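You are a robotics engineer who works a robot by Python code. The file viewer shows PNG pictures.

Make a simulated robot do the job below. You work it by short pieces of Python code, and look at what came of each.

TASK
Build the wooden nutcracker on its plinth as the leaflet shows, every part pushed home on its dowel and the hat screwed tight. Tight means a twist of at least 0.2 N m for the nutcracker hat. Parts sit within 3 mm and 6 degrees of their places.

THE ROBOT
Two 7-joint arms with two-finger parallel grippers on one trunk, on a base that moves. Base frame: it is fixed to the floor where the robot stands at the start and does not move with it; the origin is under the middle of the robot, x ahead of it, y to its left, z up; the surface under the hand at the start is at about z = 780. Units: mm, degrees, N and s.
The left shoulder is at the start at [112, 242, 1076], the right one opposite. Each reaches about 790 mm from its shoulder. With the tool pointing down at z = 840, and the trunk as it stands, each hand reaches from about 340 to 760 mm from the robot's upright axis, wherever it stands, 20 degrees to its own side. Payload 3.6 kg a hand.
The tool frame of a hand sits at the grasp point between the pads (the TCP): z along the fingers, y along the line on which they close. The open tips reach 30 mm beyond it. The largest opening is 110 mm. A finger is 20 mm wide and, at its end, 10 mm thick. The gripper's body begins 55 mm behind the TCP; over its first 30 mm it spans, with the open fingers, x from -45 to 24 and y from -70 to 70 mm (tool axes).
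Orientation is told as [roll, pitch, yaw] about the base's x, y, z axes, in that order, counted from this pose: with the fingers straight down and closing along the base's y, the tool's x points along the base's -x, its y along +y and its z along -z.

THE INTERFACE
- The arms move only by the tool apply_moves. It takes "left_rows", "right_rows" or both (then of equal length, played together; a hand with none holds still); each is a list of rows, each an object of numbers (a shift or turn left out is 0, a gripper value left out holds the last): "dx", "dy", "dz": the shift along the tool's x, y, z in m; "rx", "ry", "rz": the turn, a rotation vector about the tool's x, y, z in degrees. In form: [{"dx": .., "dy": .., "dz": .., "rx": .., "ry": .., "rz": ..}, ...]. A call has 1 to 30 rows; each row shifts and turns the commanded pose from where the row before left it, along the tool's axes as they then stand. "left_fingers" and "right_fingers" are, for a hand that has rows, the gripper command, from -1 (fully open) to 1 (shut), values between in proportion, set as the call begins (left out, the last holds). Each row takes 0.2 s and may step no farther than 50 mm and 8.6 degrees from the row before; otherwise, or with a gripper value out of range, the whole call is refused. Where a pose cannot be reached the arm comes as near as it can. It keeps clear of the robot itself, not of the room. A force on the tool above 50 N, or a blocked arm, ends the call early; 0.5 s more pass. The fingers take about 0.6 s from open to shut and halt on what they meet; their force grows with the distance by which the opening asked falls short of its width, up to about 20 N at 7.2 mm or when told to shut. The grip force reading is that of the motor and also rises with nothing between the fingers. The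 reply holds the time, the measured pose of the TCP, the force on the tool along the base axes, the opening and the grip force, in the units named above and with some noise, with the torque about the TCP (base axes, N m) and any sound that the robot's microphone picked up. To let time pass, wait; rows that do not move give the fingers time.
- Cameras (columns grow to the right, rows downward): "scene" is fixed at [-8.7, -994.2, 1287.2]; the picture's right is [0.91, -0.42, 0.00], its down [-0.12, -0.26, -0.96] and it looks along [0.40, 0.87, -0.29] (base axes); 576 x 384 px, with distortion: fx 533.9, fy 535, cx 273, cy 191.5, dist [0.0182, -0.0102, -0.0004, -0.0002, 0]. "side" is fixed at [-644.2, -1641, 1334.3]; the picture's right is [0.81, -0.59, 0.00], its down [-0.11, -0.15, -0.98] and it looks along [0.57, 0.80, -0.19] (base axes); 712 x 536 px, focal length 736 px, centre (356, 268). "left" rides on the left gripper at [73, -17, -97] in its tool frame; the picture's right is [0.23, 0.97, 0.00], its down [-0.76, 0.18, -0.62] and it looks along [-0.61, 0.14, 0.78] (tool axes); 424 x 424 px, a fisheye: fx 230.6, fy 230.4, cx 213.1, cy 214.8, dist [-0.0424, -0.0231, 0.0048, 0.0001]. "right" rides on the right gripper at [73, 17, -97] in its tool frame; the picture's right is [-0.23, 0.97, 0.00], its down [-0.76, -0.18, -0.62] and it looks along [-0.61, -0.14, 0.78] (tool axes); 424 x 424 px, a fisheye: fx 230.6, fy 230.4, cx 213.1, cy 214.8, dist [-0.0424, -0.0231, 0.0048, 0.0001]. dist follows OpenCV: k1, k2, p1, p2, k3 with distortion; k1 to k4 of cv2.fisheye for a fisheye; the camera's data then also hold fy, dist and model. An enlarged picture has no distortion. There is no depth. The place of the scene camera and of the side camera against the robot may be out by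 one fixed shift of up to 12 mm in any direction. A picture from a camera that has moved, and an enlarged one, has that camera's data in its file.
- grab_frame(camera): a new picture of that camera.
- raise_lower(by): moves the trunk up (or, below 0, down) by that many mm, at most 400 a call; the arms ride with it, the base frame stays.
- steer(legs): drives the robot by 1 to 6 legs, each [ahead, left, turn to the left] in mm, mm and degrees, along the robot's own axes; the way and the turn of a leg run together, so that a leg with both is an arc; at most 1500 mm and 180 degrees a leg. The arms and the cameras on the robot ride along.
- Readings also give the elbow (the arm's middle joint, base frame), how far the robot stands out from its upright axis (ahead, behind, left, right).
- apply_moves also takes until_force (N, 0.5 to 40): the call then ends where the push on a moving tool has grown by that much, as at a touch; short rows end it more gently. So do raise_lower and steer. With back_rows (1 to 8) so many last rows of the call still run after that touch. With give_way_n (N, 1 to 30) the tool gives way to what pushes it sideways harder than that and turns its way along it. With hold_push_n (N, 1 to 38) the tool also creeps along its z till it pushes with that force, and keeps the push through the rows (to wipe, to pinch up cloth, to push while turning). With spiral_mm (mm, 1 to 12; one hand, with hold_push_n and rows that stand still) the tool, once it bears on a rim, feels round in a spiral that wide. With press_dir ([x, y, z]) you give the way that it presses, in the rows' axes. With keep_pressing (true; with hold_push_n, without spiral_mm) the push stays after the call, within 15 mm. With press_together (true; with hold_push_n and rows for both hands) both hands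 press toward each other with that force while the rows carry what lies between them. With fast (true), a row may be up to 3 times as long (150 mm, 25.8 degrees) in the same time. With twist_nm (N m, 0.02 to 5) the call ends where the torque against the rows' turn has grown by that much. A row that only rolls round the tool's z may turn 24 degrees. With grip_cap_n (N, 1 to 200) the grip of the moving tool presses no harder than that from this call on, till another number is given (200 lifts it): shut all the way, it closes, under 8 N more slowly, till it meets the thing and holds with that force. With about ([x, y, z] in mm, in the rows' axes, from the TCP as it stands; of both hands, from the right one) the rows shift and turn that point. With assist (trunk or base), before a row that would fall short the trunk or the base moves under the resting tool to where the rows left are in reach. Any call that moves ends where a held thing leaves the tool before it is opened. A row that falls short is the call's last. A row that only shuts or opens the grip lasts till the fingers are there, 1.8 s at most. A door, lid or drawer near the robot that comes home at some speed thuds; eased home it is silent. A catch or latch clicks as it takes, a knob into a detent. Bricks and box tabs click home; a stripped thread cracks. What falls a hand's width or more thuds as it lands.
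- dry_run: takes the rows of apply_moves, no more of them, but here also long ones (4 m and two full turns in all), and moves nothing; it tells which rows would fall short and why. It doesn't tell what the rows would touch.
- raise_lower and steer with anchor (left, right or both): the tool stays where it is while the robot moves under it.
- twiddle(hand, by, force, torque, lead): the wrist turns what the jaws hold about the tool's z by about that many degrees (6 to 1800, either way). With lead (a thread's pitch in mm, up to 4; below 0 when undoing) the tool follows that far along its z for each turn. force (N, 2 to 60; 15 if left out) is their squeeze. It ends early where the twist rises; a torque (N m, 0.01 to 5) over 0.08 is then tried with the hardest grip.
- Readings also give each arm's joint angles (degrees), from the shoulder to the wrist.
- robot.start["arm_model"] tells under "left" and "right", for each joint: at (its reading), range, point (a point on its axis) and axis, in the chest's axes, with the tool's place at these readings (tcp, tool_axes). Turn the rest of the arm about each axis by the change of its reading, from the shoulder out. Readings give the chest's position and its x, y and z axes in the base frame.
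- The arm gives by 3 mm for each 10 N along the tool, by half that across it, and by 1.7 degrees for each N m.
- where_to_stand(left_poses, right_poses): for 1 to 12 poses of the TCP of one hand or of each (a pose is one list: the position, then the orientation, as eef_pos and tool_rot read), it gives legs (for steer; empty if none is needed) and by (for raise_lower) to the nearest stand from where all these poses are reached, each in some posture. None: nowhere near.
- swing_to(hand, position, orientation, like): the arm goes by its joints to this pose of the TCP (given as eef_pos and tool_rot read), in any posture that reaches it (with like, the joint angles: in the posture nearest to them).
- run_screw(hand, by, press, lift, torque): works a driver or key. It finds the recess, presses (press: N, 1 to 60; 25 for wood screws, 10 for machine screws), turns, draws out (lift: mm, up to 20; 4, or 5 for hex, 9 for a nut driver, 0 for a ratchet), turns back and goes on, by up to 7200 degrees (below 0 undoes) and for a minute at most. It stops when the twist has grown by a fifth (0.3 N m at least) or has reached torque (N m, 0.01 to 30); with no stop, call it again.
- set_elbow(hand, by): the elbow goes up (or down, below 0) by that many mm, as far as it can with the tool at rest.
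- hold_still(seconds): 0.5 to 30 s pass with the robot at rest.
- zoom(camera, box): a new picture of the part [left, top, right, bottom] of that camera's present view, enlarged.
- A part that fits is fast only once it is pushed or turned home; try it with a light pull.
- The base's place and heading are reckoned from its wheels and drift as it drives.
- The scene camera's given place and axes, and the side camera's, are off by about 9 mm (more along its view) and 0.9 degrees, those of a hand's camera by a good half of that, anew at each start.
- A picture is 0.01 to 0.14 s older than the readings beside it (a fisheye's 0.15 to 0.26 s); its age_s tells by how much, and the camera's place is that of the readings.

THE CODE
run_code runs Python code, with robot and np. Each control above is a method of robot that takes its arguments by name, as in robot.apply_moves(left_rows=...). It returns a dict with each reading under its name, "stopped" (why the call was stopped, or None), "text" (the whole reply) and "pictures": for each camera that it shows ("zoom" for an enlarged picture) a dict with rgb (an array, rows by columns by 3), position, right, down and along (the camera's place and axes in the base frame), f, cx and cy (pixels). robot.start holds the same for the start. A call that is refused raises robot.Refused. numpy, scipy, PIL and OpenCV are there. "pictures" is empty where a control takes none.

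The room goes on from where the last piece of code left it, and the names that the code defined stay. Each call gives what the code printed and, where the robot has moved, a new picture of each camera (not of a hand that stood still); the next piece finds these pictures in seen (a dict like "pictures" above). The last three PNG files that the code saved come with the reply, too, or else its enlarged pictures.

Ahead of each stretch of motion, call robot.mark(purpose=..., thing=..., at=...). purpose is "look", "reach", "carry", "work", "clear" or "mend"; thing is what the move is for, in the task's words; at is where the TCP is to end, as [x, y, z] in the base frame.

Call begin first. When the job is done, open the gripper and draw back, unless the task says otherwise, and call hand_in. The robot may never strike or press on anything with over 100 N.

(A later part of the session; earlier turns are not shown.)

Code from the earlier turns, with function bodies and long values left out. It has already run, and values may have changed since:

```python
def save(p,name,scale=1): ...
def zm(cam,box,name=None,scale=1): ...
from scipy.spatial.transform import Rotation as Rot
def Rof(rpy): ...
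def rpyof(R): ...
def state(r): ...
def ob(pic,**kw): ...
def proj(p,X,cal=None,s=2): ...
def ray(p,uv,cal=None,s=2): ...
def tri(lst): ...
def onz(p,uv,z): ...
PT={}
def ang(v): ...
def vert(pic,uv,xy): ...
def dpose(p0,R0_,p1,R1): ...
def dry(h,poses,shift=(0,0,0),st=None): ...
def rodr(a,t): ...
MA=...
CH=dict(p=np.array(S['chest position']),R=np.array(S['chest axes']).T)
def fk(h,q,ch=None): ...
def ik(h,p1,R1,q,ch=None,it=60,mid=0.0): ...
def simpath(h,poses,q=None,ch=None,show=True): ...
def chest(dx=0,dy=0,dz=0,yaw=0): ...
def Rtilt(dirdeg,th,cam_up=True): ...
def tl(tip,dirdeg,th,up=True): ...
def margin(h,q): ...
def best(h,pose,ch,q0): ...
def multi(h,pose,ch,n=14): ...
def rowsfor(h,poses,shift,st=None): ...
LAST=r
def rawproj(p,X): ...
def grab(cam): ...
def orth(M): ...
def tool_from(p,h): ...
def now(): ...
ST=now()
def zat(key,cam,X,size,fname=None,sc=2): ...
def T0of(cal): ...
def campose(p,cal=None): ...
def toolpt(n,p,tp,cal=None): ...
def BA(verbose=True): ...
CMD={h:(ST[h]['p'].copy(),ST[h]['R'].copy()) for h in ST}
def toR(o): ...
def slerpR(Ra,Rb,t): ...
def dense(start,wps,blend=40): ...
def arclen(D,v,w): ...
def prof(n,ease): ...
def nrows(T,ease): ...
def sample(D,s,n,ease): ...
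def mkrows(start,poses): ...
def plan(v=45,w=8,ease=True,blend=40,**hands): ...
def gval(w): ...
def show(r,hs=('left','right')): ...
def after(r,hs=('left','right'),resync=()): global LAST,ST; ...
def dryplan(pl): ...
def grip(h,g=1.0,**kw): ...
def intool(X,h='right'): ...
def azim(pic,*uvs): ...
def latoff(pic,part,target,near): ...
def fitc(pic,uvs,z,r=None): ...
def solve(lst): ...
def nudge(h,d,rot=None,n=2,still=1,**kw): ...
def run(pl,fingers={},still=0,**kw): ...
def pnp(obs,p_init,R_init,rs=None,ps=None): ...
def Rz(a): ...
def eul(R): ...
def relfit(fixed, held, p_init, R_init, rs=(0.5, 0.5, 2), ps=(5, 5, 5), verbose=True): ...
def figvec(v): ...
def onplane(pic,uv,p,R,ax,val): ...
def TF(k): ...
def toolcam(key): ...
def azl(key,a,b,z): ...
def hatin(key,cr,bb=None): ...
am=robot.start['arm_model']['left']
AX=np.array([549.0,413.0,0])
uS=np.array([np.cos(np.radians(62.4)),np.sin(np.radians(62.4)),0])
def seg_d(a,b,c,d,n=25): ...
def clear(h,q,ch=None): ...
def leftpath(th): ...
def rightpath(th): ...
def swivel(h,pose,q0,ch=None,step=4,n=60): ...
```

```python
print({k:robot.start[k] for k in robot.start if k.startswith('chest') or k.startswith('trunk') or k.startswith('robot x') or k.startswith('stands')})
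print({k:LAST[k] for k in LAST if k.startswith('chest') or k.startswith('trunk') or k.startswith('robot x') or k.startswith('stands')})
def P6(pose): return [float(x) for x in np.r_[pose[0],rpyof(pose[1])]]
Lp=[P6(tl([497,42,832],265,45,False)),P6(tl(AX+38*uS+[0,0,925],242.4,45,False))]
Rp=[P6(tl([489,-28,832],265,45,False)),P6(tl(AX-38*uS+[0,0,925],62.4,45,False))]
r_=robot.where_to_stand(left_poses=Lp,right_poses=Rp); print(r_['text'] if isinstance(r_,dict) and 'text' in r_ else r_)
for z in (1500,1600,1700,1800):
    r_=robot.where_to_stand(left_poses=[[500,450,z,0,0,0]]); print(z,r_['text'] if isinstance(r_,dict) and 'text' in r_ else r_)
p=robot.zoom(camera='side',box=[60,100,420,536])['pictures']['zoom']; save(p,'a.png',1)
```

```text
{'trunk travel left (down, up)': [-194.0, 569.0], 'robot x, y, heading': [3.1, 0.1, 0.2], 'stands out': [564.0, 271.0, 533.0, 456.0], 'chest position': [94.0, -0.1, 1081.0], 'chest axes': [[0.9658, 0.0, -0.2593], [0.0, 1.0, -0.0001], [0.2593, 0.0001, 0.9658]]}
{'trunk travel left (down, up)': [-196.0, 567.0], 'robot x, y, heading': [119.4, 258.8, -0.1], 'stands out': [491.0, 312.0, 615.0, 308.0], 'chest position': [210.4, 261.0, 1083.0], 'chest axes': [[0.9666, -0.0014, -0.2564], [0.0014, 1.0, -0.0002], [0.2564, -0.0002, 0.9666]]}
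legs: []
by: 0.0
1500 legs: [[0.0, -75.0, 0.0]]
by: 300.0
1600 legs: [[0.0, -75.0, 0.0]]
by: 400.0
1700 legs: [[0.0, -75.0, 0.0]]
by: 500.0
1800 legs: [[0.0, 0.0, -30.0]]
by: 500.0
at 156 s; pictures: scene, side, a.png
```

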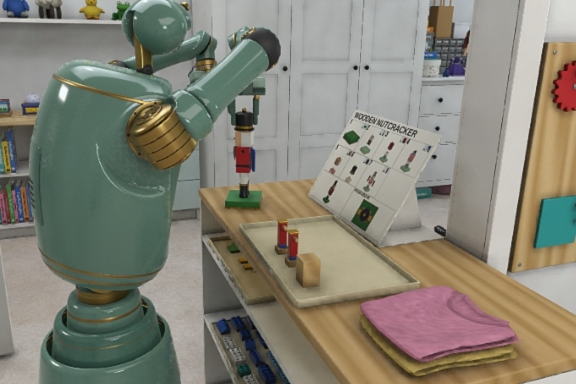

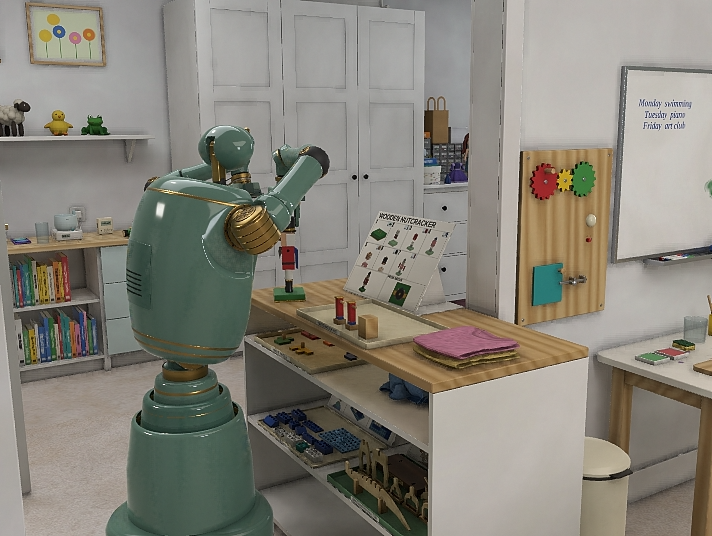

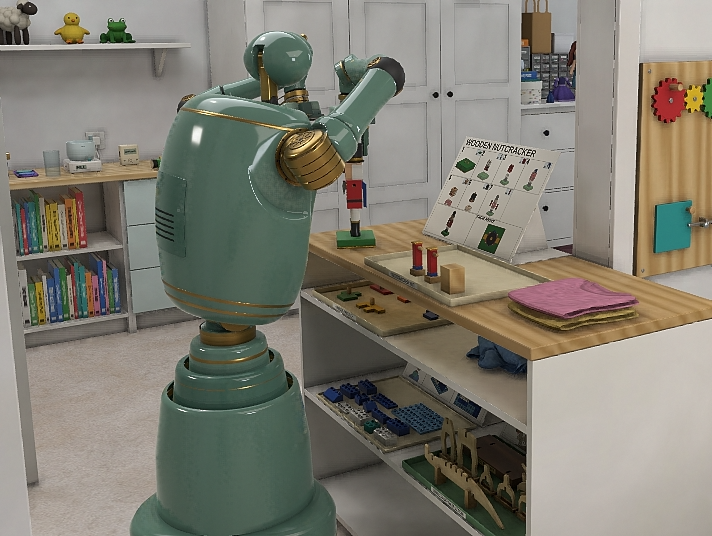

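```python
def chest(dz):
    b=max(0,14.86*(1-dz/185)); Rb=Rot.from_euler('y',b,degrees=True).as_matrix()
    return dict(p=np.array([119.4+355*np.sin(np.radians(b)),261,1083+dz]),R=Rb)
for dz in (140,170):
  ch=chest(dz)
  for th in (45,55):
    o=swivel('left',tl([497,42,832],265,th,False),[70,0,-90,60,75,-45,0],ch)
    print('dz',dz,'th',th,'pick',len(o))
    for q in o[::max(1,len(o)//6)]+o[-1:]: print('   ',np.round(q).astype(int),np.round(fk('left',q,ch)[2][3]).astype(int),clear('left',q,ch))
    o=swivel('left',tl(AX+38*uS+[0,0,925],242.4,th,False),[70,40,-60,70,140,-100,-30],ch)
    print('  left place',len(o))
    for q in o[::max(1,len(o)//3)]+o[-1:]: print('   ',np.round(q).astype(int),np.round(fk('left',q,ch)[2][3]).astype(int),clear('left',q,ch))
    o=swivel('right',tl(AX-38*uS+[0,0,925],62.4,th,False),[100,10,-110,100,-130,40,-100],ch)
    print('  right place',len(o))
    for q in o[::max(1,len(o)//3)]+o[-1:]: print('   ',np.round(q).astype(int),np.round(fk('right',q,ch)[2][3]).astype(int),clear('right',q,ch))
```

```text
dz 140 th 45 pick 53
    [ 23 -22 -32  72  58 -91 -33] [280 370 964] [272, 196, 219]
    [ 34 -11 -51  72  71 -78 -25] [329 422 970] [220, 166, 219]
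    [ 47  -4 -71  72  81 -62 -20] [ 380  455 1003] [174, 132, 219]
    [ 61  -2 -92  72  91 -44 -18] [ 422  465 1053] [137, 104, 219]
    [  74   -4 -110   72  105  -28  -22] [ 449  453 1108] [128, 95, 219]
    [  82   -8 -124   72  126  -16  -36] [ 457  433 1147] [142, 109, 219]
    [  87  -12 -130   72  149  -12  -55] [ 458  418 1166] [156, 121, 219]
    [  88  -13 -133   72  161  -11  -65] [ 457  413 1173] [161, 125, 219]
  left place 41
    [  41   21  -13   77  149 -163  -15] [ 360  610 1005] [273, 180, 38]
    [  47   34  -35   77  140 -129  -41] [ 363  665 1045] [313, 193, 38]
    [  65   45  -69   77  148 -103  -60] [ 377  703 1115] [343, 198, 38]
    [  87   45 -106   77  162  -85  -78] [ 398  705 1186] [355, 198, 38]
    [  89   45 -109   77  164  -84  -79] [ 399  704 1191] [356, 198, 38]
  right place 27
    [  58   17  -79  109 -161   69 -171] [ 415  -43 1049] [475, 198, 38]
    [  75   17  -98  109 -155   55 -150] [ 451  -45 1123] [475, 198, 38]
    [  91   13 -115  109 -156   43 -126] [ 471  -23 1197] [470, 198, 38]
    [ 103    6 -127  109 -163   34 -102] [ 473   10 1253] [463, 198, 38]
dz 140 th 55 pick 50
    [ 20 -22 -26  71  64 -87 -44] [266 374 956] [285, 182, 195]
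    [ 29 -10 -46  71  76 -72 -38] [310 428 956] [239, 160, 195]
    [ 41  -2 -66  71  86 -55 -35] [360 466 982] [197, 132, 195]
    [ 54   1 -86  71  98 -38 -36] [ 404  481 1025] [160, 107, 195]
    [  66    0 -104   71  114  -23  -44] [ 434  476 1071] [135, 91, 195]
    [  73   -2 -115   71  137  -15  -60] [ 448  465 1101] [129, 86, 195]
    [  77   -4 -121   71  161  -12  -80] [ 453  455 1118] [131, 88, 195]
    [  77   -4 -122   71  164  -12  -82] [ 453  454 1120] [131, 88, 195]
  left place 30
    [  42   21  -12   69  156 -163  -19] [ 364  609 1008] [270, 195, 38]
    [  45   30  -29   69  149 -137  -40] [ 364  648 1032] [299, 206, 38]
    [  55   40  -54   69  154 -116  -57] [ 372  683 1077] [325, 214, 38]
    [  69   44  -80   69  163 -102  -70] [ 385  698 1123] [337, 217, 38]
  right place 0
dz 170 th 45 pick 48
    [ 24 -22 -31  62  58 -84 -40] [ 280  372 1001] [272, 195, 219]
    [ 33 -12 -52  62  72 -71 -33] [ 322  416 1008] [227, 170, 219]
    [ 45  -6 -73  62  85 -56 -30] [ 366  443 1037] [186, 143, 219]
    [ 57  -5 -94  62  99 -41 -30] [ 402  449 1079] [157, 121, 219]
    [  68   -7 -112   62  117  -28  -38] [ 423  438 1122] [152, 117, 219]
    [  75  -10 -124   62  140  -20  -53] [ 431  422 1151] [162, 126, 219]
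    [  78  -13 -131   62  162  -16  -68] [ 433  410 1167] [172, 134, 219]
  left place 39
    [  39   17  -10   69  140 -162  -24] [ 353  589 1034] [264, 175, 38]
    [  45   30  -35   69  136 -128  -48] [ 356  646 1070] [304, 191, 38]
    [  61   40  -70   69  147 -103  -65] [ 372  684 1134] [337, 197, 38]
    [  80   41 -105   69  163  -86  -81] [ 393  686 1196] [351, 198, 38]
  right place 25
    [  55   16  -82  103 -158   61 -171] [ 398  -41 1076] [480, 198, 38]
    [  70   16  -99  103 -155   50 -151] [ 432  -41 1138] [479, 198, 38]
    [  84   12 -114  103 -156   40 -129] [ 452  -22 1200] [474, 198, 38]
    [  94    6 -127  103 -164   32 -105] [ 459    8 1252] [466, 198, 38]
    [  94    6 -127  103 -164   32 -105] [ 459    8 1252] [466, 198, 38]
dz 170 th 55 pick 45
    [ 21 -23 -23  61  64 -81 -53] [268 371 996] [284, 182, 195]
    [ 27 -13 -42  61  76 -70 -48] [298 412 994] [251, 167, 195]
    [ 36  -6 -60  61  88 -57 -46] [ 334  443 1009] [217, 149, 195]
    [ 46  -3 -78  61 101 -43 -48] [ 368  460 1036] [187, 130, 195]
    [ 55  -2 -95  60 117 -32 -54] [ 396  463 1068] [163, 116, 195]
    [  62   -3 -107   60  136  -24  -65] [ 413  456 1095] [153, 108, 195]
    [  67   -5 -117   60  157  -20  -80] [ 422  448 1115] [151, 107, 195]
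    [  68   -6 -119   60  163  -19  -84] [ 424  445 1119] [152, 107, 195]
  left place 30
    [  41   17   -9   58  147 -164  -27] [ 361  589 1042] [257, 187, 38]
    [  45   26  -28   58  144 -138  -47] [ 362  627 1062] [285, 201, 38]
    [  53   35  -55   58  152 -118  -63] [ 370  660 1101] [311, 210, 38]
    [  65   38  -81   58  164 -104  -75] [ 383  674 1141] [325, 214, 38]
  right place 4
    [  45   19  -76  104 -163   51 -172] [ 363  -57 1039] [505, 218, 38]
    [  47   20  -78  104 -164   50 -169] [ 368  -59 1046] [505, 218, 38]
    [  49   20  -80  104 -164   49 -166] [ 374  -60 1052] [505, 218, 38]
    [  51   20  -82  104 -164   48 -164] [ 379  -61 1059] [504, 218, 38]
    [  51   20  -82  104 -164   48 -164] [ 379  -61 1059] [504, 218, 38]
at 156 s; pictures: none, as the robot has not moved
```

```python
robot.mark(purpose='work',thing='nutcracker hat',at=[548,412,1046])
r=robot.apply_moves(right_rows=[{'rz':-1.0},{'rz':-1.0},{'rz':-0.7}],twist_nm=0.16)
after(r,('right',),resync=('right',))
zat('r63','right',[549.3+12,413+24,960],90,'a.png')
zat('s64','scene',[549.3,413,1030],150,'b.png')
```

```text
t 156.8 stopped: None
  right pos [ 551.7   413.21 1047.41] rot [ -0.05   0.24 -98.18] err [3.57 0.92 1.28] F [-1.2, -0.5, 1.1] T [0.0, 0.02, -0.02] w 51.6 gf 19.8 q [138, -16, -99, 67, -87, 105, -35]
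  > right joints allow a turn about the tool's z of: [210.0, -130.0]
at 157 s; pictures: scene, side, a.png, b.png
```

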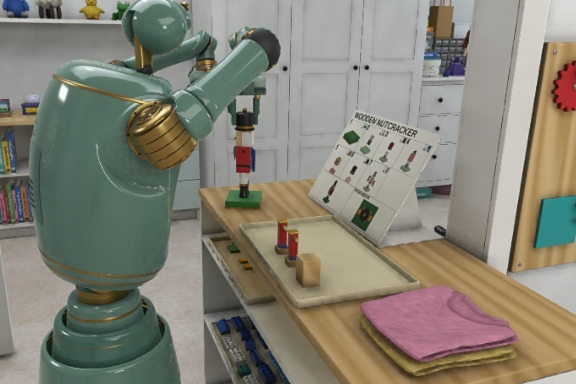

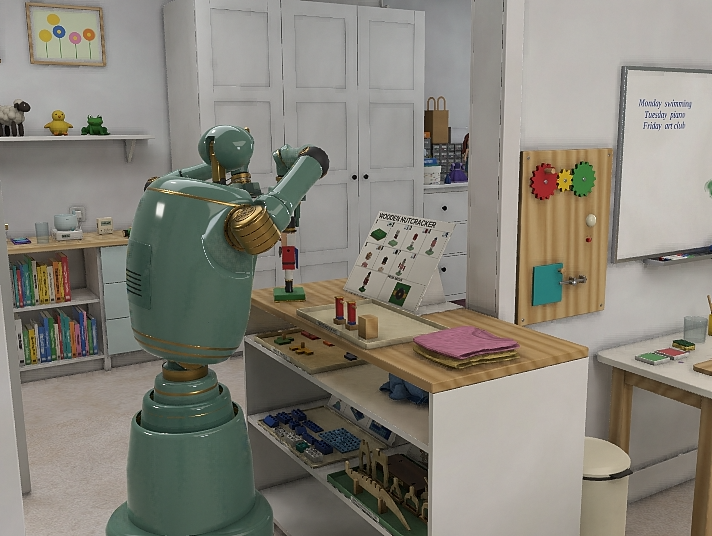

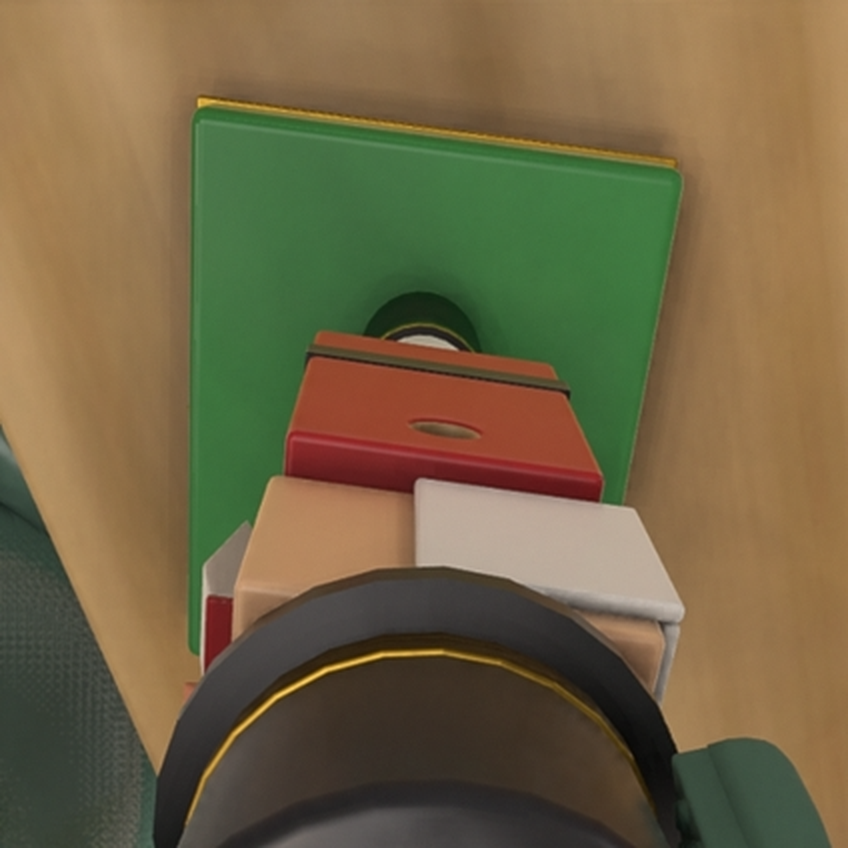

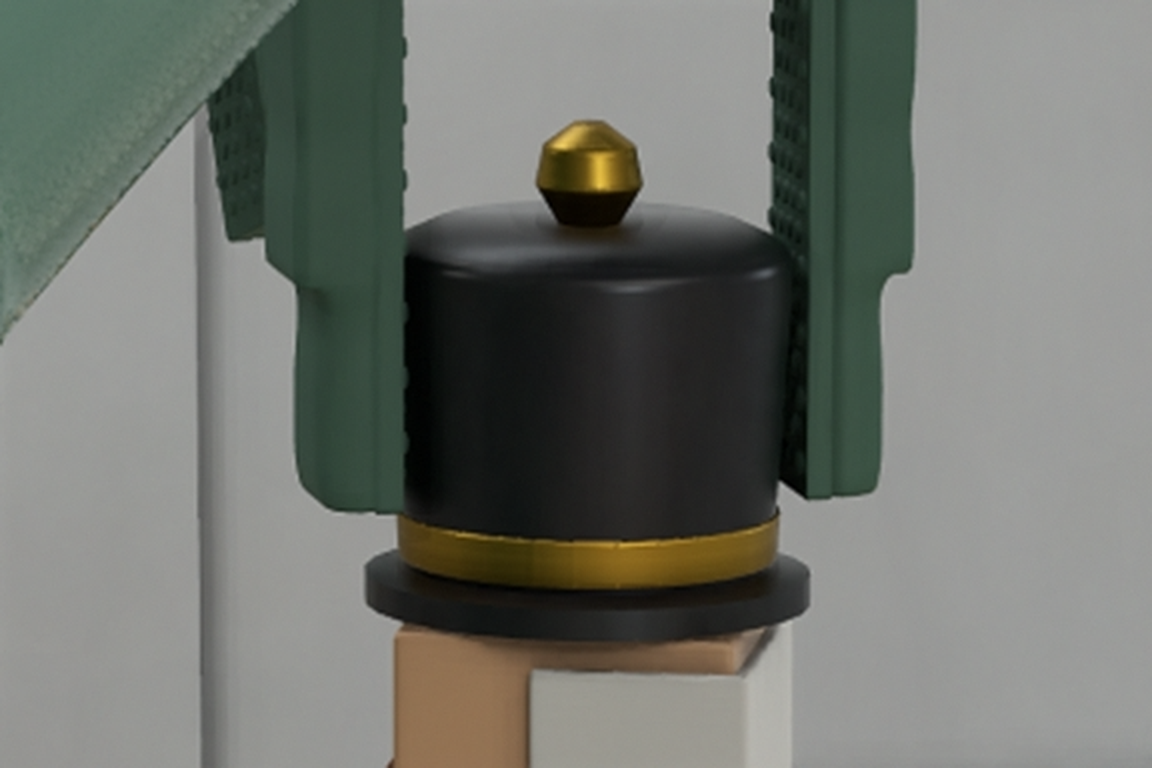

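```python
robot.mark(purpose='clear',thing='nutcracker hat',at=[550,413,1217])
r=robot.apply_moves(right_rows=[{'dx':0.0},{'dz':-0.002}],right_fingers=gval(82)); after(r,('right',),resync=('right',))
r=robot.raise_lower(by=170)
after(r,resync=('left','right')); print(r['chest position'],r['chest axes'],r['left_elbow'],r['right_elbow'])
zat('s65','scene',[549.3,413,920],450,'b.png')
```

```text
t 158.2 stopped: None
  right pos [ 550.56  411.94 1049.33] rot [  0.34   0.06 -97.82] err [-1.14 -1.27  1.92] F [0.3, 0.4, 0.1] T [-0.01, 0.0, 0.02] w 81.4 gf 0.0 q [138, -16, -99, 67, -87, 105, -36]
  > right joints allow a turn about the tool's z of: [210.0, -130.0]
t 160.8 stopped: None
  left pos [ 533.21  645.3  1212.77] rot [ -0.14 -19.79 -86.02] err [  1.94  -0.23 167.97] F [0.4, -0.6, 0.6] T [-0.01, -0.01, 0.03] w 110.4 gf 0.0 q [110, 75, -81, 99, 160, -127, -11]
  right pos [ 549.88  413.18 1217.72] rot [  0.16   0.33 -98.1 ] err [ -0.67   1.24 168.4 ] F [0.0, -0.3, -0.7] T [-0.03, 0.03, 0.03] w 81.4 gf 0.1 q [127, -21, -106, 51, -85, 108, -49]
[152.9, 260.9, 1252.3] [[0.9954, -0.0014, -0.0956], [0.0014, 1.0, -0.0004], [0.0956, 0.0002, 0.9954]] [276.1, 795.7, 1282.1] [415.6, 155.5, 1391.4]
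at 161 s; pictures: scene, right, left, side, b.png
```

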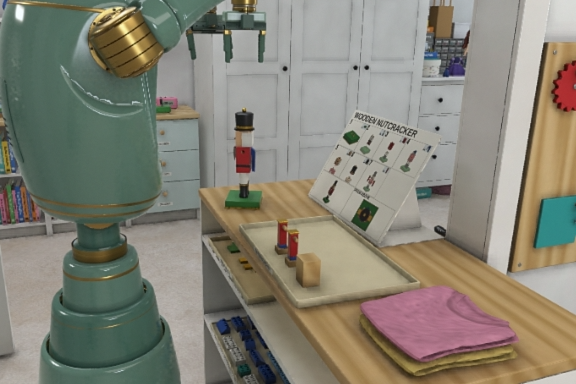

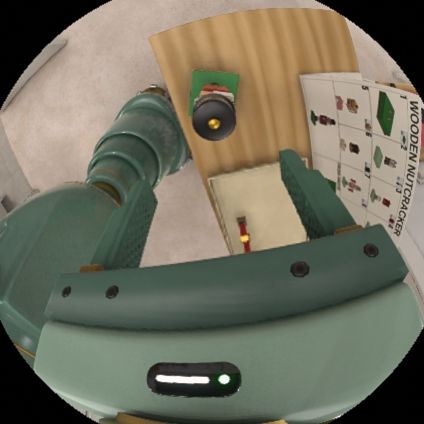

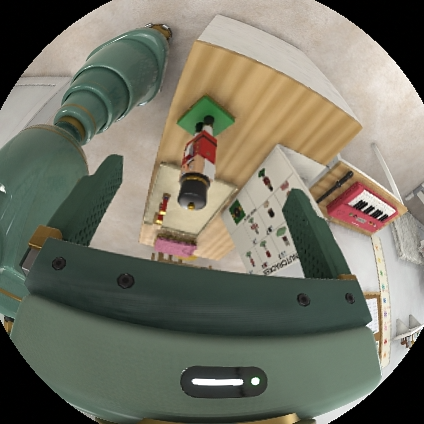

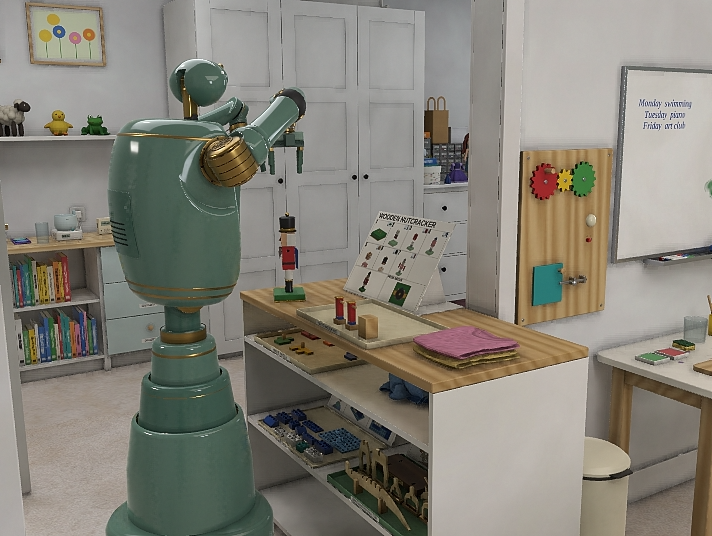

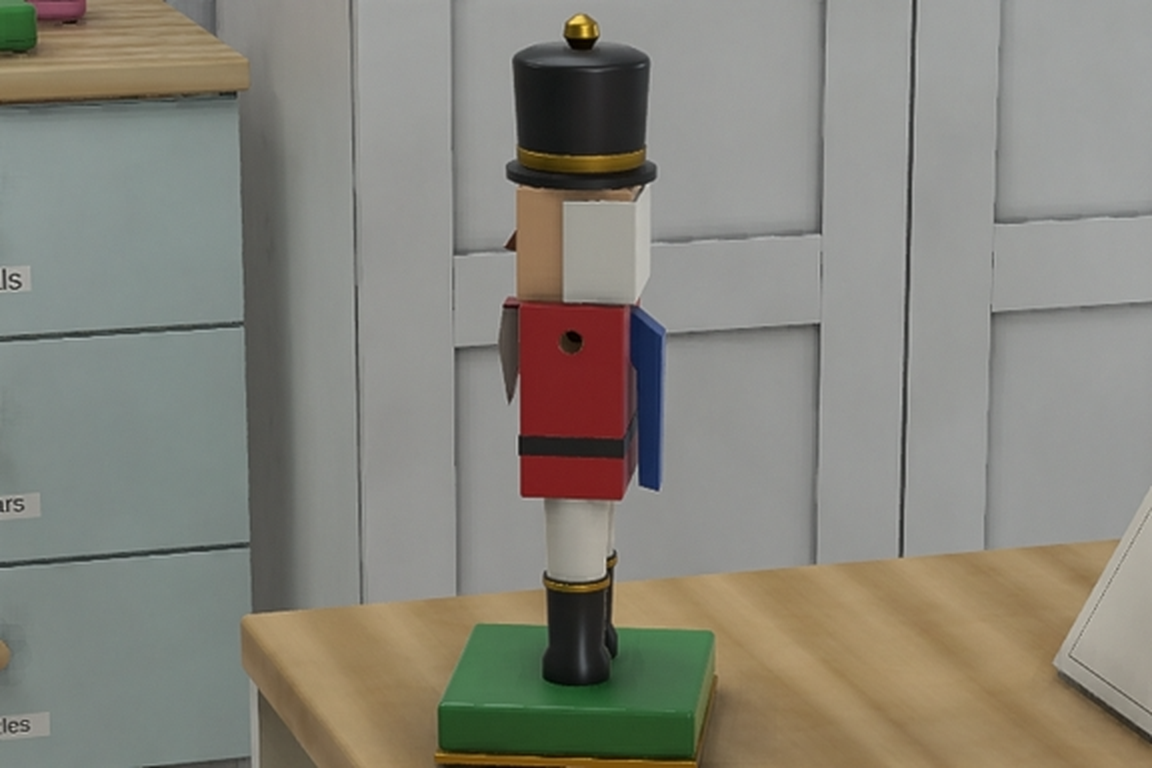

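```python
o=swivel('left',tl([497,42,832],265,45,False),[70,0,-90,60,75,-45,0])
for q in o[::max(1,len(o)//8)]+o[-1:]: print('   ',np.round(q).astype(int),np.round(fk('left',q)[2][3]).astype(int),clear('left',q))
Lw=[tl([510,400,1140],268,35,False)+(80,),tl([500,170,1065],265,45,False)+(80,),tl([500,77,872],265,45,False)]
Rw=[tl([530,150,1120],265,25,False)+(100,),tl([492,-110,975],265,45,False)]
pl=plan(v=45,left=Lw,right=Rw); print(len(pl['left'])); print(dryplan(pl))
o=simpath('left',pl['left'],q=LAST['left_joint angles']); print([clear('left',q) for q,_ in o])
o=simpath('right',pl['right'][::3],q=LAST['right_joint angles'])
for (a,Ra),(b,Rb) in zip(pl['left'],pl['right']): print(np.round(a),np.round(b),'tipL-camR',round(np.linalg.norm(a+30*Ra[:,2]-(b+Rb@[73,17,-97]))),'tipL-J6R',round(np.linalg.norm(a+30*Ra[:,2]-(b-190*Rb[:,2]))),'camL',np.round(a+Ra@[73,-17,-97]))
```

```text
[ 23 -22 -32  70  56 -87 -38] [279 371 987] [273, 196, 219]
    [ 30 -13 -46  70  65 -78 -31] [314 410 987] [235, 175, 219]
    [ 39  -7 -62  70  74 -67 -26] [ 353  440 1002] [197, 150, 219]
    [ 49  -3 -77  70  81 -54 -22] [ 391  457 1030] [164, 125, 219]
    [ 59  -2 -93  70  89 -42 -21] [ 423  461 1067] [138, 105, 219]
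    [  69   -4 -107   70   99  -29  -22] [ 446  453 1106] [129, 96, 219]
    [  77   -7 -120   70  113  -19  -29] [ 458  437 1140] [137, 104, 219]
    [  82  -10 -127   70  130  -13  -42] [ 462  424 1161] [149, 115, 219]
    [  84  -12 -131   70  148  -10  -57] [ 463  415 1172] [158, 122, 219]
    [  85  -13 -134   70  163   -9  -70] [ 463  409 1179] [163, 127, 219]
17
every row is in reach
l [ 531.48  627.88 1209.09] [ -0. -21. -86.] q [ 109   75  -82  101  159 -123  -11] elb [ 278  796 1281] err 0/0
l [ 528.03  593.06 1201.73] [ -0. -23. -87.] q [ 108   74  -81  106  157 -116  -11] elb [ 284  794 1279] err 0/0
l [ 523.72  549.52 1192.53] [ -0. -26. -88.] q [ 105   72  -80  111  153 -108  -11] elb [ 295  790 1276] err 0/0
l [ 519.4   505.99 1183.33] [ -0. -29. -90.] q [102  69 -79 115 150 -99 -10] elb [ 310  783 1273] err 0/0
l [ 515.29  462.53 1173.7 ] [ -0. -32. -91.] q [ 99  65 -78 118 145 -92  -9] elb [ 330  773 1267] err 0/0
l [ 511.91  419.37 1162.58] [ -0. -34. -92.] q [ 97  60 -78 120 140 -85  -8] elb [ 352  759 1261] err 0/0
l [ 509.28  376.57 1149.93] [ -0. -37. -92.] q [ 95  55 -79 121 134 -78  -5] elb [ 377  740 1253] err 0/0
l [ 507.39  334.2  1135.81] [ -0. -39. -93.] q [ 92  48 -80 121 127 -73  -3] elb [ 401  716 1243] err 0/0
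l [ 505.75  291.99 1121.18] [ -0. -41. -94.] q [ 90  42 -81 120 120 -68   0] elb [ 424  688 1232] err 0/0
l [ 504.15  250.05 1105.84] [ -0. -42. -94.] q [ 88  35 -82 117 114 -64   2] elb [ 443  657 1218] err 0/0
l [ 502.87  211.64 1083.22] [ -0. -44. -95.] q [ 85  29 -84 114 107 -61   3] elb [ 456  626 1200] err 0/0
l [ 502.09  179.9  1051.92] [ -0. -45. -95.] q [ 81  23 -85 109 101 -58   3] elb [ 462  598 1177] err 0/0
l [ 501.85  156.35 1014.03] [  0. -45. -95.] q [ 76  19 -87 104  96 -55   1] elb [ 461  575 1152] err 0/0
l [501.85 136.94 973.76] [  0. -45. -95.] q [ 72  15 -89  98  92 -52  -2] elb [ 456  554 1128] err 0/0
l [501.85 117.54 933.49] [  0. -45. -95.] q [ 68  11 -90  91  89 -49  -7] elb [ 448  531 1104] err 0/0
l [501.85 104.6  906.64] [  0. -45. -95.] q [ 65   8 -91  86  88 -47 -11] elb [ 441  514 1090] err 0/0
l [501.85  98.13 893.21] [  0. -45. -95.] q [ 63   6 -91  83  88 -46 -13] elb [ 437  506 1083] err 0/0
[[440, 448, 249], [440, 423, 216], [438, 392, 178], [435, 362, 144], [429, 332, 118], [419, 303, 105], [404, 276, 109], [382, 250, 129], [354, 228, 151], [320, 207, 170], [282, 182, 180], [246, 153, 178], [216, 124, 168], [190, 100, 162], [168, 85, 168], [156, 83, 178], [152, 85, 184]]
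r [ 548.83  399.15 1213.77] [  0.  -1. -98.] q [ 127  -18 -105   55  -87  109  -48] elb [ 422  143 1393] err 0/0
r [ 541.47  300.91 1186.12] [  0. -11. -97.] q [ 127   -4 -108   77  -92  111  -46] elb [ 439   70 1406] err 0/0
r [ 532.97  196.56 1153.78] [  0. -21. -96.] q [ 129    7 -115   95  -96  111  -46] elb [ 439    7 1413] err 0/0
r [ 521.4    97.82 1107.84] [  0. -30. -95.] q [ 129   17 -125  108 -104  109  -44] elb [ 437  -48 1404] err 0/0
r [ 507.66    4.37 1052.19] [  0. -38. -95.] q [ 122   28 -132  117 -121  113  -44] elb [ 436 -107 1362] err 0/0
r [ 495.38  -78.51 1002.43] [  0. -44. -95.] q [ 113   39 -135  119 -142  121  -49] elb [ 420 -164 1309] err 0/0
[ 531.  628. 1209.] [ 549.  399. 1214.] tipL-camR 199 tipL-J6R 310 camL [ 508.  730. 1274.]
[ 528.  593. 1202.] [ 547.  371. 1206.] tipL-camR 187 tipL-J6R 297 camL [ 507.  698. 1262.]
[ 524.  550. 1193.] [ 544.  336. 1196.] tipL-camR 173 tipL-J6R 281 camL [ 504.  657. 1247.]
[ 519.  506. 1183.] [ 541.  301. 1186.] tipL-camR 159 tipL-J6R 266 camL [ 502.  617. 1233.]
[ 515.  463. 1174.] [ 539.  266. 1176.] tipL-camR 145 tipL-J6R 252 camL [ 500.  576. 1218.]
[ 512.  419. 1163.] [ 536.  231. 1166.] tipL-camR 133 tipL-J6R 239 camL [ 498.  535. 1201.]
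[ 509.  377. 1150.] [ 533.  197. 1154.] tipL-camR 121 tipL-J6R 227 camL [ 497.  494. 1184.]
[ 507.  334. 1136.] [ 529.  163. 1140.] tipL-camR 110 tipL-J6R 216 camL [ 497.  453. 1166.]
[ 506.  292. 1121.] [ 526.  130. 1125.] tipL-camR 99 tipL-J6R 205 camL [ 496.  411. 1147.]
[ 504.  250. 1106.] [ 521.   98. 1108.] tipL-camR 88 tipL-J6R 194 camL [ 496.  370. 1128.]
[ 503.  212. 1083.] [ 517.   67. 1090.] tipL-camR 83 tipL-J6R 191 camL [ 496.  332. 1103.]
[ 502.  180. 1052.] [ 512.   35. 1071.] tipL-camR 87 tipL-J6R 197 camL [ 495.  301. 1069.]
[ 502.  156. 1014.] [ 508.    4. 1052.] tipL-camR 99 tipL-J6R 211 camL [ 495.  278. 1031.]
[502. 137. 974.] [ 503.  -27. 1034.] tipL-camR 115 tipL-J6R 228 camL [495. 258. 991.]
[502. 118. 933.] [ 498.  -58. 1015.] tipL-camR 133 tipL-J6R 244 camL [495. 239. 950.]
[502. 105. 907.] [ 495.  -79. 1002.] tipL-camR 144 tipL-J6R 255 camL [495. 226. 924.]
[502.  98. 893.] [494. -89. 996.] tipL-camR 151 tipL-J6R 261 camL [495. 219. 910.]
at 161 s; pictures: scene, side
```

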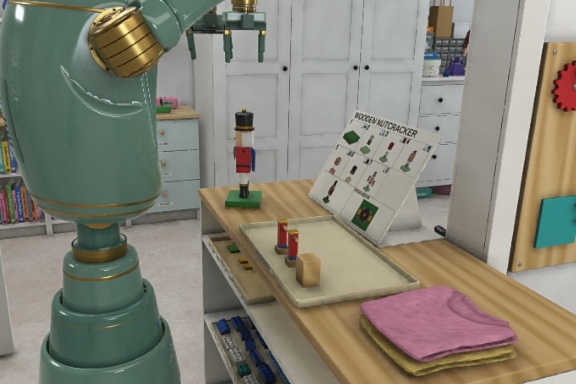

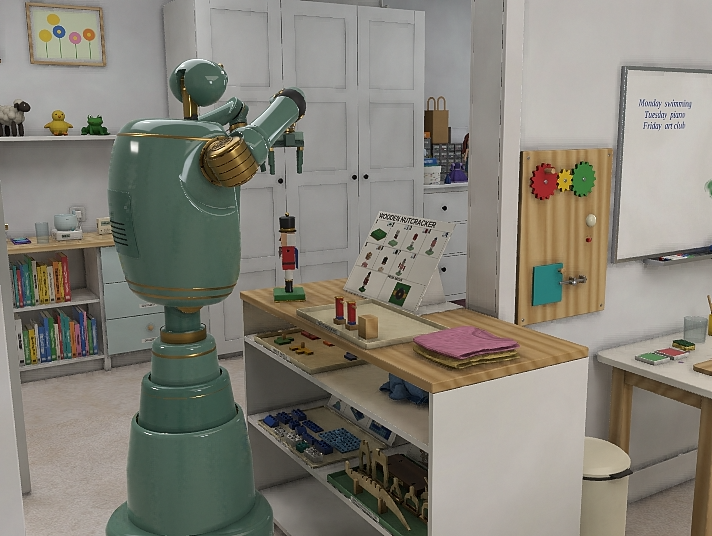

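```python
def chest(dz):
    b=max(0,5.49-0.0553*dz); Rb=Rot.from_euler('y',b,degrees=True).as_matrix()
    return dict(p=np.array([119.4+350*np.sin(np.radians(b)),261,1252.3+dz]),R=Rb)
def poses_from(start,wps,v=45):
    D=dense(start,wps,40); s=arclen(D,v,8); n=nrows(s[-1],True); return sample(D,s,n,True)
for dz in (0,40,60):
    ch=chest(dz)
    o=swivel('left',tl([497,42,832],265,45,False),[70,0,-90,60,75,-45,0],ch); print('dz',dz,'worst at pick',min(clear('left',q,ch)[1] for q in o),'J4',o[0][3])
    o=swivel('left',tl([497,48,880],265,45,False),[70,0,-90,60,75,-45,0],ch); print('dz',dz,'worst at hover',min(clear('left',q,ch)[1] for q in o),'J4',o[0][3])
    st=(CMD['left'][0]+[0,0,dz],CMD['left'][1]); q0,_,_,_=ik('left',st[0],st[1],LAST['left_joint angles'],ch)
    L=poses_from(st,[tl([495,350,1150],268,33,False)+(80,),tl([490,90,1040],265,42,False)+(80,),tl([497,48,880],265,45,False)])+[tl([497,42,832],265,45,False)]
    o=simpath('left',L,q=q0,ch=ch,show=False); print([min(clear('left',q,ch)[1:]) for q,_ in o],max(e for _,e in o))
zat('d66','side',[450,300,1330],600,'a.png',1)
print(fk('right',LAST['right_joint angles'])[2],fk('left',LAST['left_joint angles'])[2])
```

```text
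dz 0 worst at pick 97 J4 69.50729588481668
dz 0 worst at hover 94 J4 78.92807012880925
[250, 219, 184, 154, 133, 125, 130, 145, 167, 188, 207, 195, 170, 142, 117, 99, 95, 95, 106] 0.0027118310435124385
dz 40 worst at pick 124 J4 56.491259621135065
dz 40 worst at hover 117 J4 68.81141368792413
[273, 242, 205, 172, 147, 133, 132, 144, 165, 186, 205, 203, 181, 156, 134, 120, 118, 119, 132] 0.0024797255300334467
dz 60 worst at pick 140 J4 48.04758412410521
dz 60 worst at hover 130 J4 62.762880059669925
[287, 257, 221, 188, 161, 141, 133, 137, 153, 174, 193, 211, 202, 181, 159, 141, 130, 129, 131, 147] 0.0023905589160768907
[[ 171.78   87.07 1250.63]
 [ 171.68   19.07 1250.66]
 [ 246.37   52.27 1296.31]
 [ 416.24  155.89 1390.95]
 [ 472.83  232.21 1408.74]
 [ 548.8   412.75 1407.13]
 [ 548.97  413.13 1352.17]] [[ 172.26  434.47 1250.49]
 [ 172.36  502.47 1250.47]
 [ 195.33  593.12 1256.44]
 [ 274.82  797.04 1281.37]
 [ 363.31  787.23 1319.1 ]
 [ 527.67  709.42 1391.77]
 [ 528.74  690.98 1339.97]]
at 161 s; pictures: a.png
```

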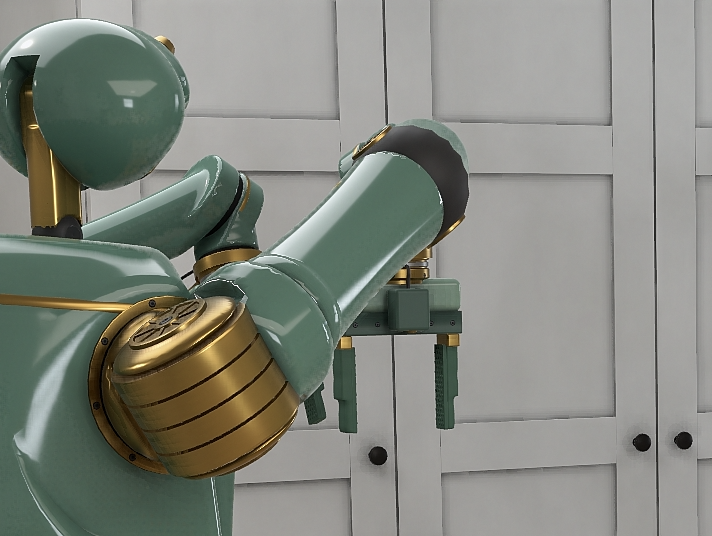

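```python
robot.mark(purpose='reach',thing='nutcracker arms',at=[533,645,1263])
r=robot.raise_lower(by=50)
after(r,resync=('left','right')); print(r['chest position'],r['chest axes'],r['left_elbow'],r['right_elbow'])
Lw=[tl([497,350,1160],268,33,False)+(80,),tl([492,100,1020],265,43,False)+(80,),tl([498,53,882],265,45,False)]
Rw=[tl([530,80,1140],265,25,False)+(100,),tl([492,-170,990],265,45,False)]
pl=plan(v=45,left=Lw,right=Rw); print(len(pl['left'])); print(dryplan(pl))
o=simpath('left',pl['left'],q=LAST['left_joint angles'],show=False); print([clear('left',q)[1:] for q,_ in o],max(e for _,e in o))
o=simpath('right',pl['right'][::4]+pl['right'][-1:],q=LAST['right_joint angles'])
for (a,Ra),(b,Rb) in zip(pl['left'],pl['right']): print(np.round(a),np.round(b),'tipL-camR',round(np.linalg.norm(a+30*Ra[:,2]-(b+Rb@[73,17,-97]))),'tipL-J6R',round(np.linalg.norm(a+30*Ra[:,2]-(b-190*Rb[:,2]))),'camL',np.round(a+Ra@[73,-17,-97]))
```

```text
t 162.1 stopped: None
  left pos [ 530.63  644.04 1262.15] rot [ -0.25 -19.63 -86.06] err [-2.58 -1.26 49.38] F [0.6, -1.1, -0.1] T [-0.01, -0.02, 0.01] w 110.4 gf 0.0 q [96, 73, -66, 96, 160, -133, -6]
  right pos [ 550.05  412.66 1267.45] rot [  0.13   0.4  -98.01] err [ 0.17 -0.52 49.73] F [0.2, 0.5, 0.6] T [-0.01, 0.03, -0.03] w 81.4 gf 0.1 q [124, -22, -107, 46, -86, 110, -53]
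[142.4, 260.7, 1302.8] [[0.9979, -0.0014, -0.0648], [0.0014, 1.0, -0.0004], [0.0648, 0.0003, 0.9979]] [279.2, 791.8, 1316.4] [406.5, 159.5, 1436.7]
18
every row is in reach
[[483, 279], [460, 248], [429, 213], [400, 182], [372, 157], [345, 142], [319, 138], [292, 145], [264, 161], [236, 178], [209, 192], [184, 204], [160, 210], [140, 207], [126, 202], [120, 201], [122, 205], [125, 208]] 0.002915928625862478
r [ 549.18  397.97 1262.85] [  0.  -1. -98.] q [ 124  -19 -106   52  -87  109  -51] elb [ 413  146 1439] err 0/0
r [ 540.92  258.4  1219.12] [  0. -12. -97.] q [ 124    2 -110   84  -94  108  -45] elb [ 435   34 1453] err 0/0
r [ 531.02  113.   1169.05] [  0. -23. -95.] q [ 126   18 -122  104 -101  106  -46] elb [ 425  -55 1453] err 0/0
r [ 513.67  -20.41 1094.18] [  0. -34. -95.] q [ 119   34 -132  115 -124  111  -48] elb [ 415 -136 1401] err 0/0
r [ 495.5  -138.16 1018.13] [  0. -44. -95.] q [ 107   48 -137  114 -150  117  -55] elb [ 384 -200 1332] err 0/0
r [ 493.85 -148.87 1011.21] [  0. -45. -95.] q [ 105   49 -137  113 -152  117  -56] elb [ 380 -204 1326] err 0/0
[ 529.  627. 1257.] [ 549.  398. 1263.] tipL-camR 202 tipL-J6R 312 camL [ 506.  728. 1323.]
[ 525.  593. 1248.] [ 547.  369. 1254.] tipL-camR 194 tipL-J6R 303 camL [ 503.  697. 1311.]
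[ 520.  551. 1236.] [ 545.  332. 1242.] tipL-camR 184 tipL-J6R 292 camL [ 499.  657. 1295.]
[ 515.  509. 1225.] [ 543.  295. 1231.] tipL-camR 174 tipL-J6R 281 camL [ 496.  617. 1280.]
[ 510.  467. 1213.] [ 541.  258. 1219.] tipL-camR 165 tipL-J6R 270 camL [ 493.  577. 1264.]
[ 505.  425. 1201.] [ 539.  222. 1208.] tipL-camR 156 tipL-J6R 260 camL [ 489.  537. 1248.]
[ 501.  383. 1187.] [ 537.  185. 1196.] tipL-camR 150 tipL-J6R 253 camL [ 487.  497. 1230.]
[ 498.  343. 1169.] [ 534.  149. 1184.] tipL-camR 145 tipL-J6R 248 camL [ 486.  458. 1209.]
[ 497.  304. 1149.] [ 531.  113. 1169.] tipL-camR 140 tipL-J6R 244 camL [ 485.  421. 1185.]
[ 496.  266. 1127.] [ 527.   78. 1153.] tipL-camR 136 tipL-J6R 240 camL [ 486.  383. 1160.]
[ 495.  228. 1105.] [ 523.   44. 1135.] tipL-camR 130 tipL-J6R 235 camL [ 486.  346. 1135.]
[ 495.  190. 1082.] [ 519.   12. 1115.] tipL-camR 122 tipL-J6R 228 camL [ 486.  309. 1109.]
[ 495.  154. 1057.] [ 514.  -20. 1094.] tipL-camR 117 tipL-J6R 224 camL [ 487.  274. 1081.]
[ 495.  124. 1025.] [ 509.  -53. 1073.] tipL-camR 120 tipL-J6R 228 camL [ 488.  245. 1046.]
[496. 102. 987.] [ 504.  -85. 1053.] tipL-camR 132 tipL-J6R 239 camL [ 490.  223. 1006.]
[498.  88. 945.] [ 499. -117. 1032.] tipL-camR 150 tipL-J6R 256 camL [492. 209. 963.]
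[499.  79. 917.] [ 496. -138. 1018.] tipL-camR 163 tipL-J6R 267 camL [493. 200. 935.]
[500.  74. 903.] [ 494. -149. 1011.] tipL-camR 170 tipL-J6R 272 camL [493. 195. 920.]
at 162 s; pictures: scene, right, left, side
```

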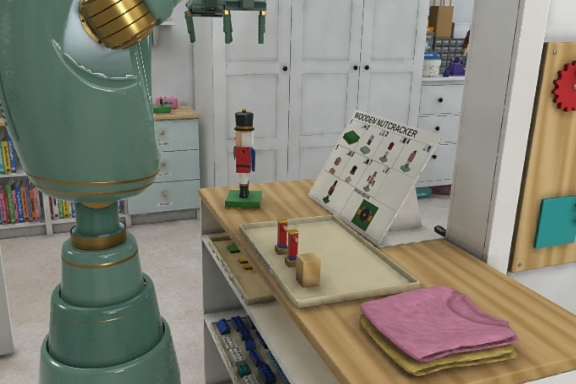

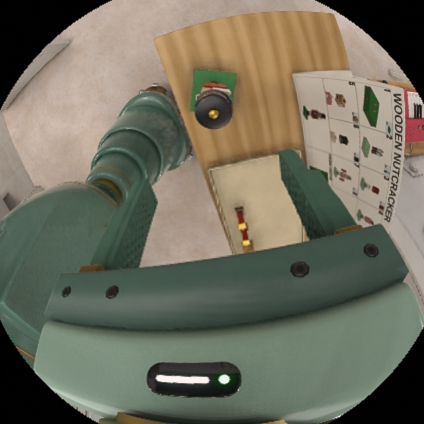

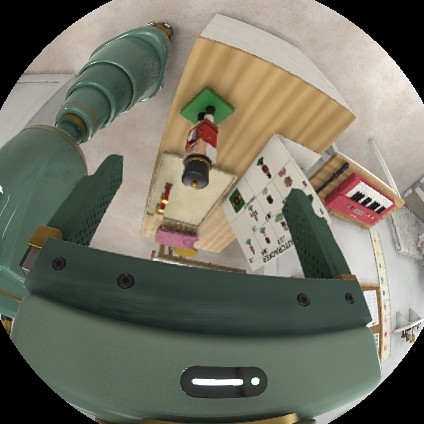

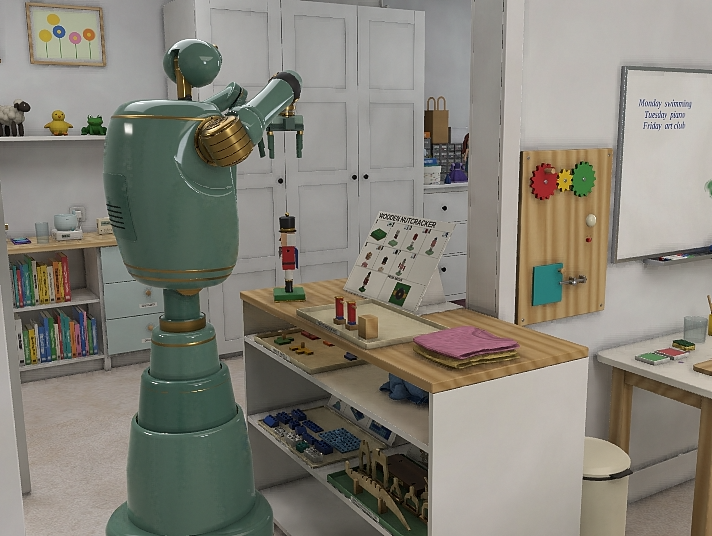

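```python
Rw=[tl([530,90,1140],265,25,False)+(100,),tl([492,-140,985],265,45,False)]
pl=plan(v=45,left=Lw,right=Rw); txt=dryplan(pl); print(txt)
o=simpath('left',pl['left'],q=LAST['left_joint angles'],show=False)
worst=[min(min(clear('left',q)[:2]) for q in swivel('left',pl['left'][i],o[i][0],step=8,n=25)) for i in range(9,len(o))]; print(worst)
if 'every row' in txt and min(worst)>=105:
    robot.mark(purpose='reach',thing='nutcracker arms',at=[float(x) for x in pl['left'][-1][0]])
    r=run(pl,fingers={'left':gval(42),'right':gval(42)},still=1)
    print(r['left_elbow'],r['right_elbow'],r['chest position'],clear('left',r['left_joint angles']))
    zat('l67','left',[497,42,845],110,'a.png'); zat('s67','scene',[497,42,850],150,'b.png'); zat('d67','side',[497,42,850],150,'c.png')
```

```text
every row is in reach
[174, 165, 155, 145, 135, 126, 118, 116, 117]
t 166.2 stopped: None
  left pos [504.11  77.17 905.01] rot [  0.38 -44.68 -95.03] err [4.26 3.04 1.8 ] F [-0.5, 0.3, 0.2] T [0.01, -0.01, -0.02] w 42.0 gf 0.3 q [47, -2, -75, 68, 83, -56, -26]
  right pos [ 490.56 -119.03 1003.72] rot [  0.11 -44.69 -95.14] err [-3.29 -0.16 -2.5 ] F [-0.3, 0.2, -0.2] T [0.01, 0.0, 0.02] w 41.5 gf 0.1 q [109, 39, -144, 113, -141, 107, -44]
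  > left joints allow a turn about the tool's z of: [140.0, -200.0]
  > right joints allow a turn about the tool's z of: [230.0, -130.0]
[380.8, 464.0, 1085.1] [409.4, -166.3, 1349.0] [139.6, 259.2, 1306.9] [183, 130, 207]
at 166 s; pictures: scene, right, left, side, a.png, b.png, c.png
```

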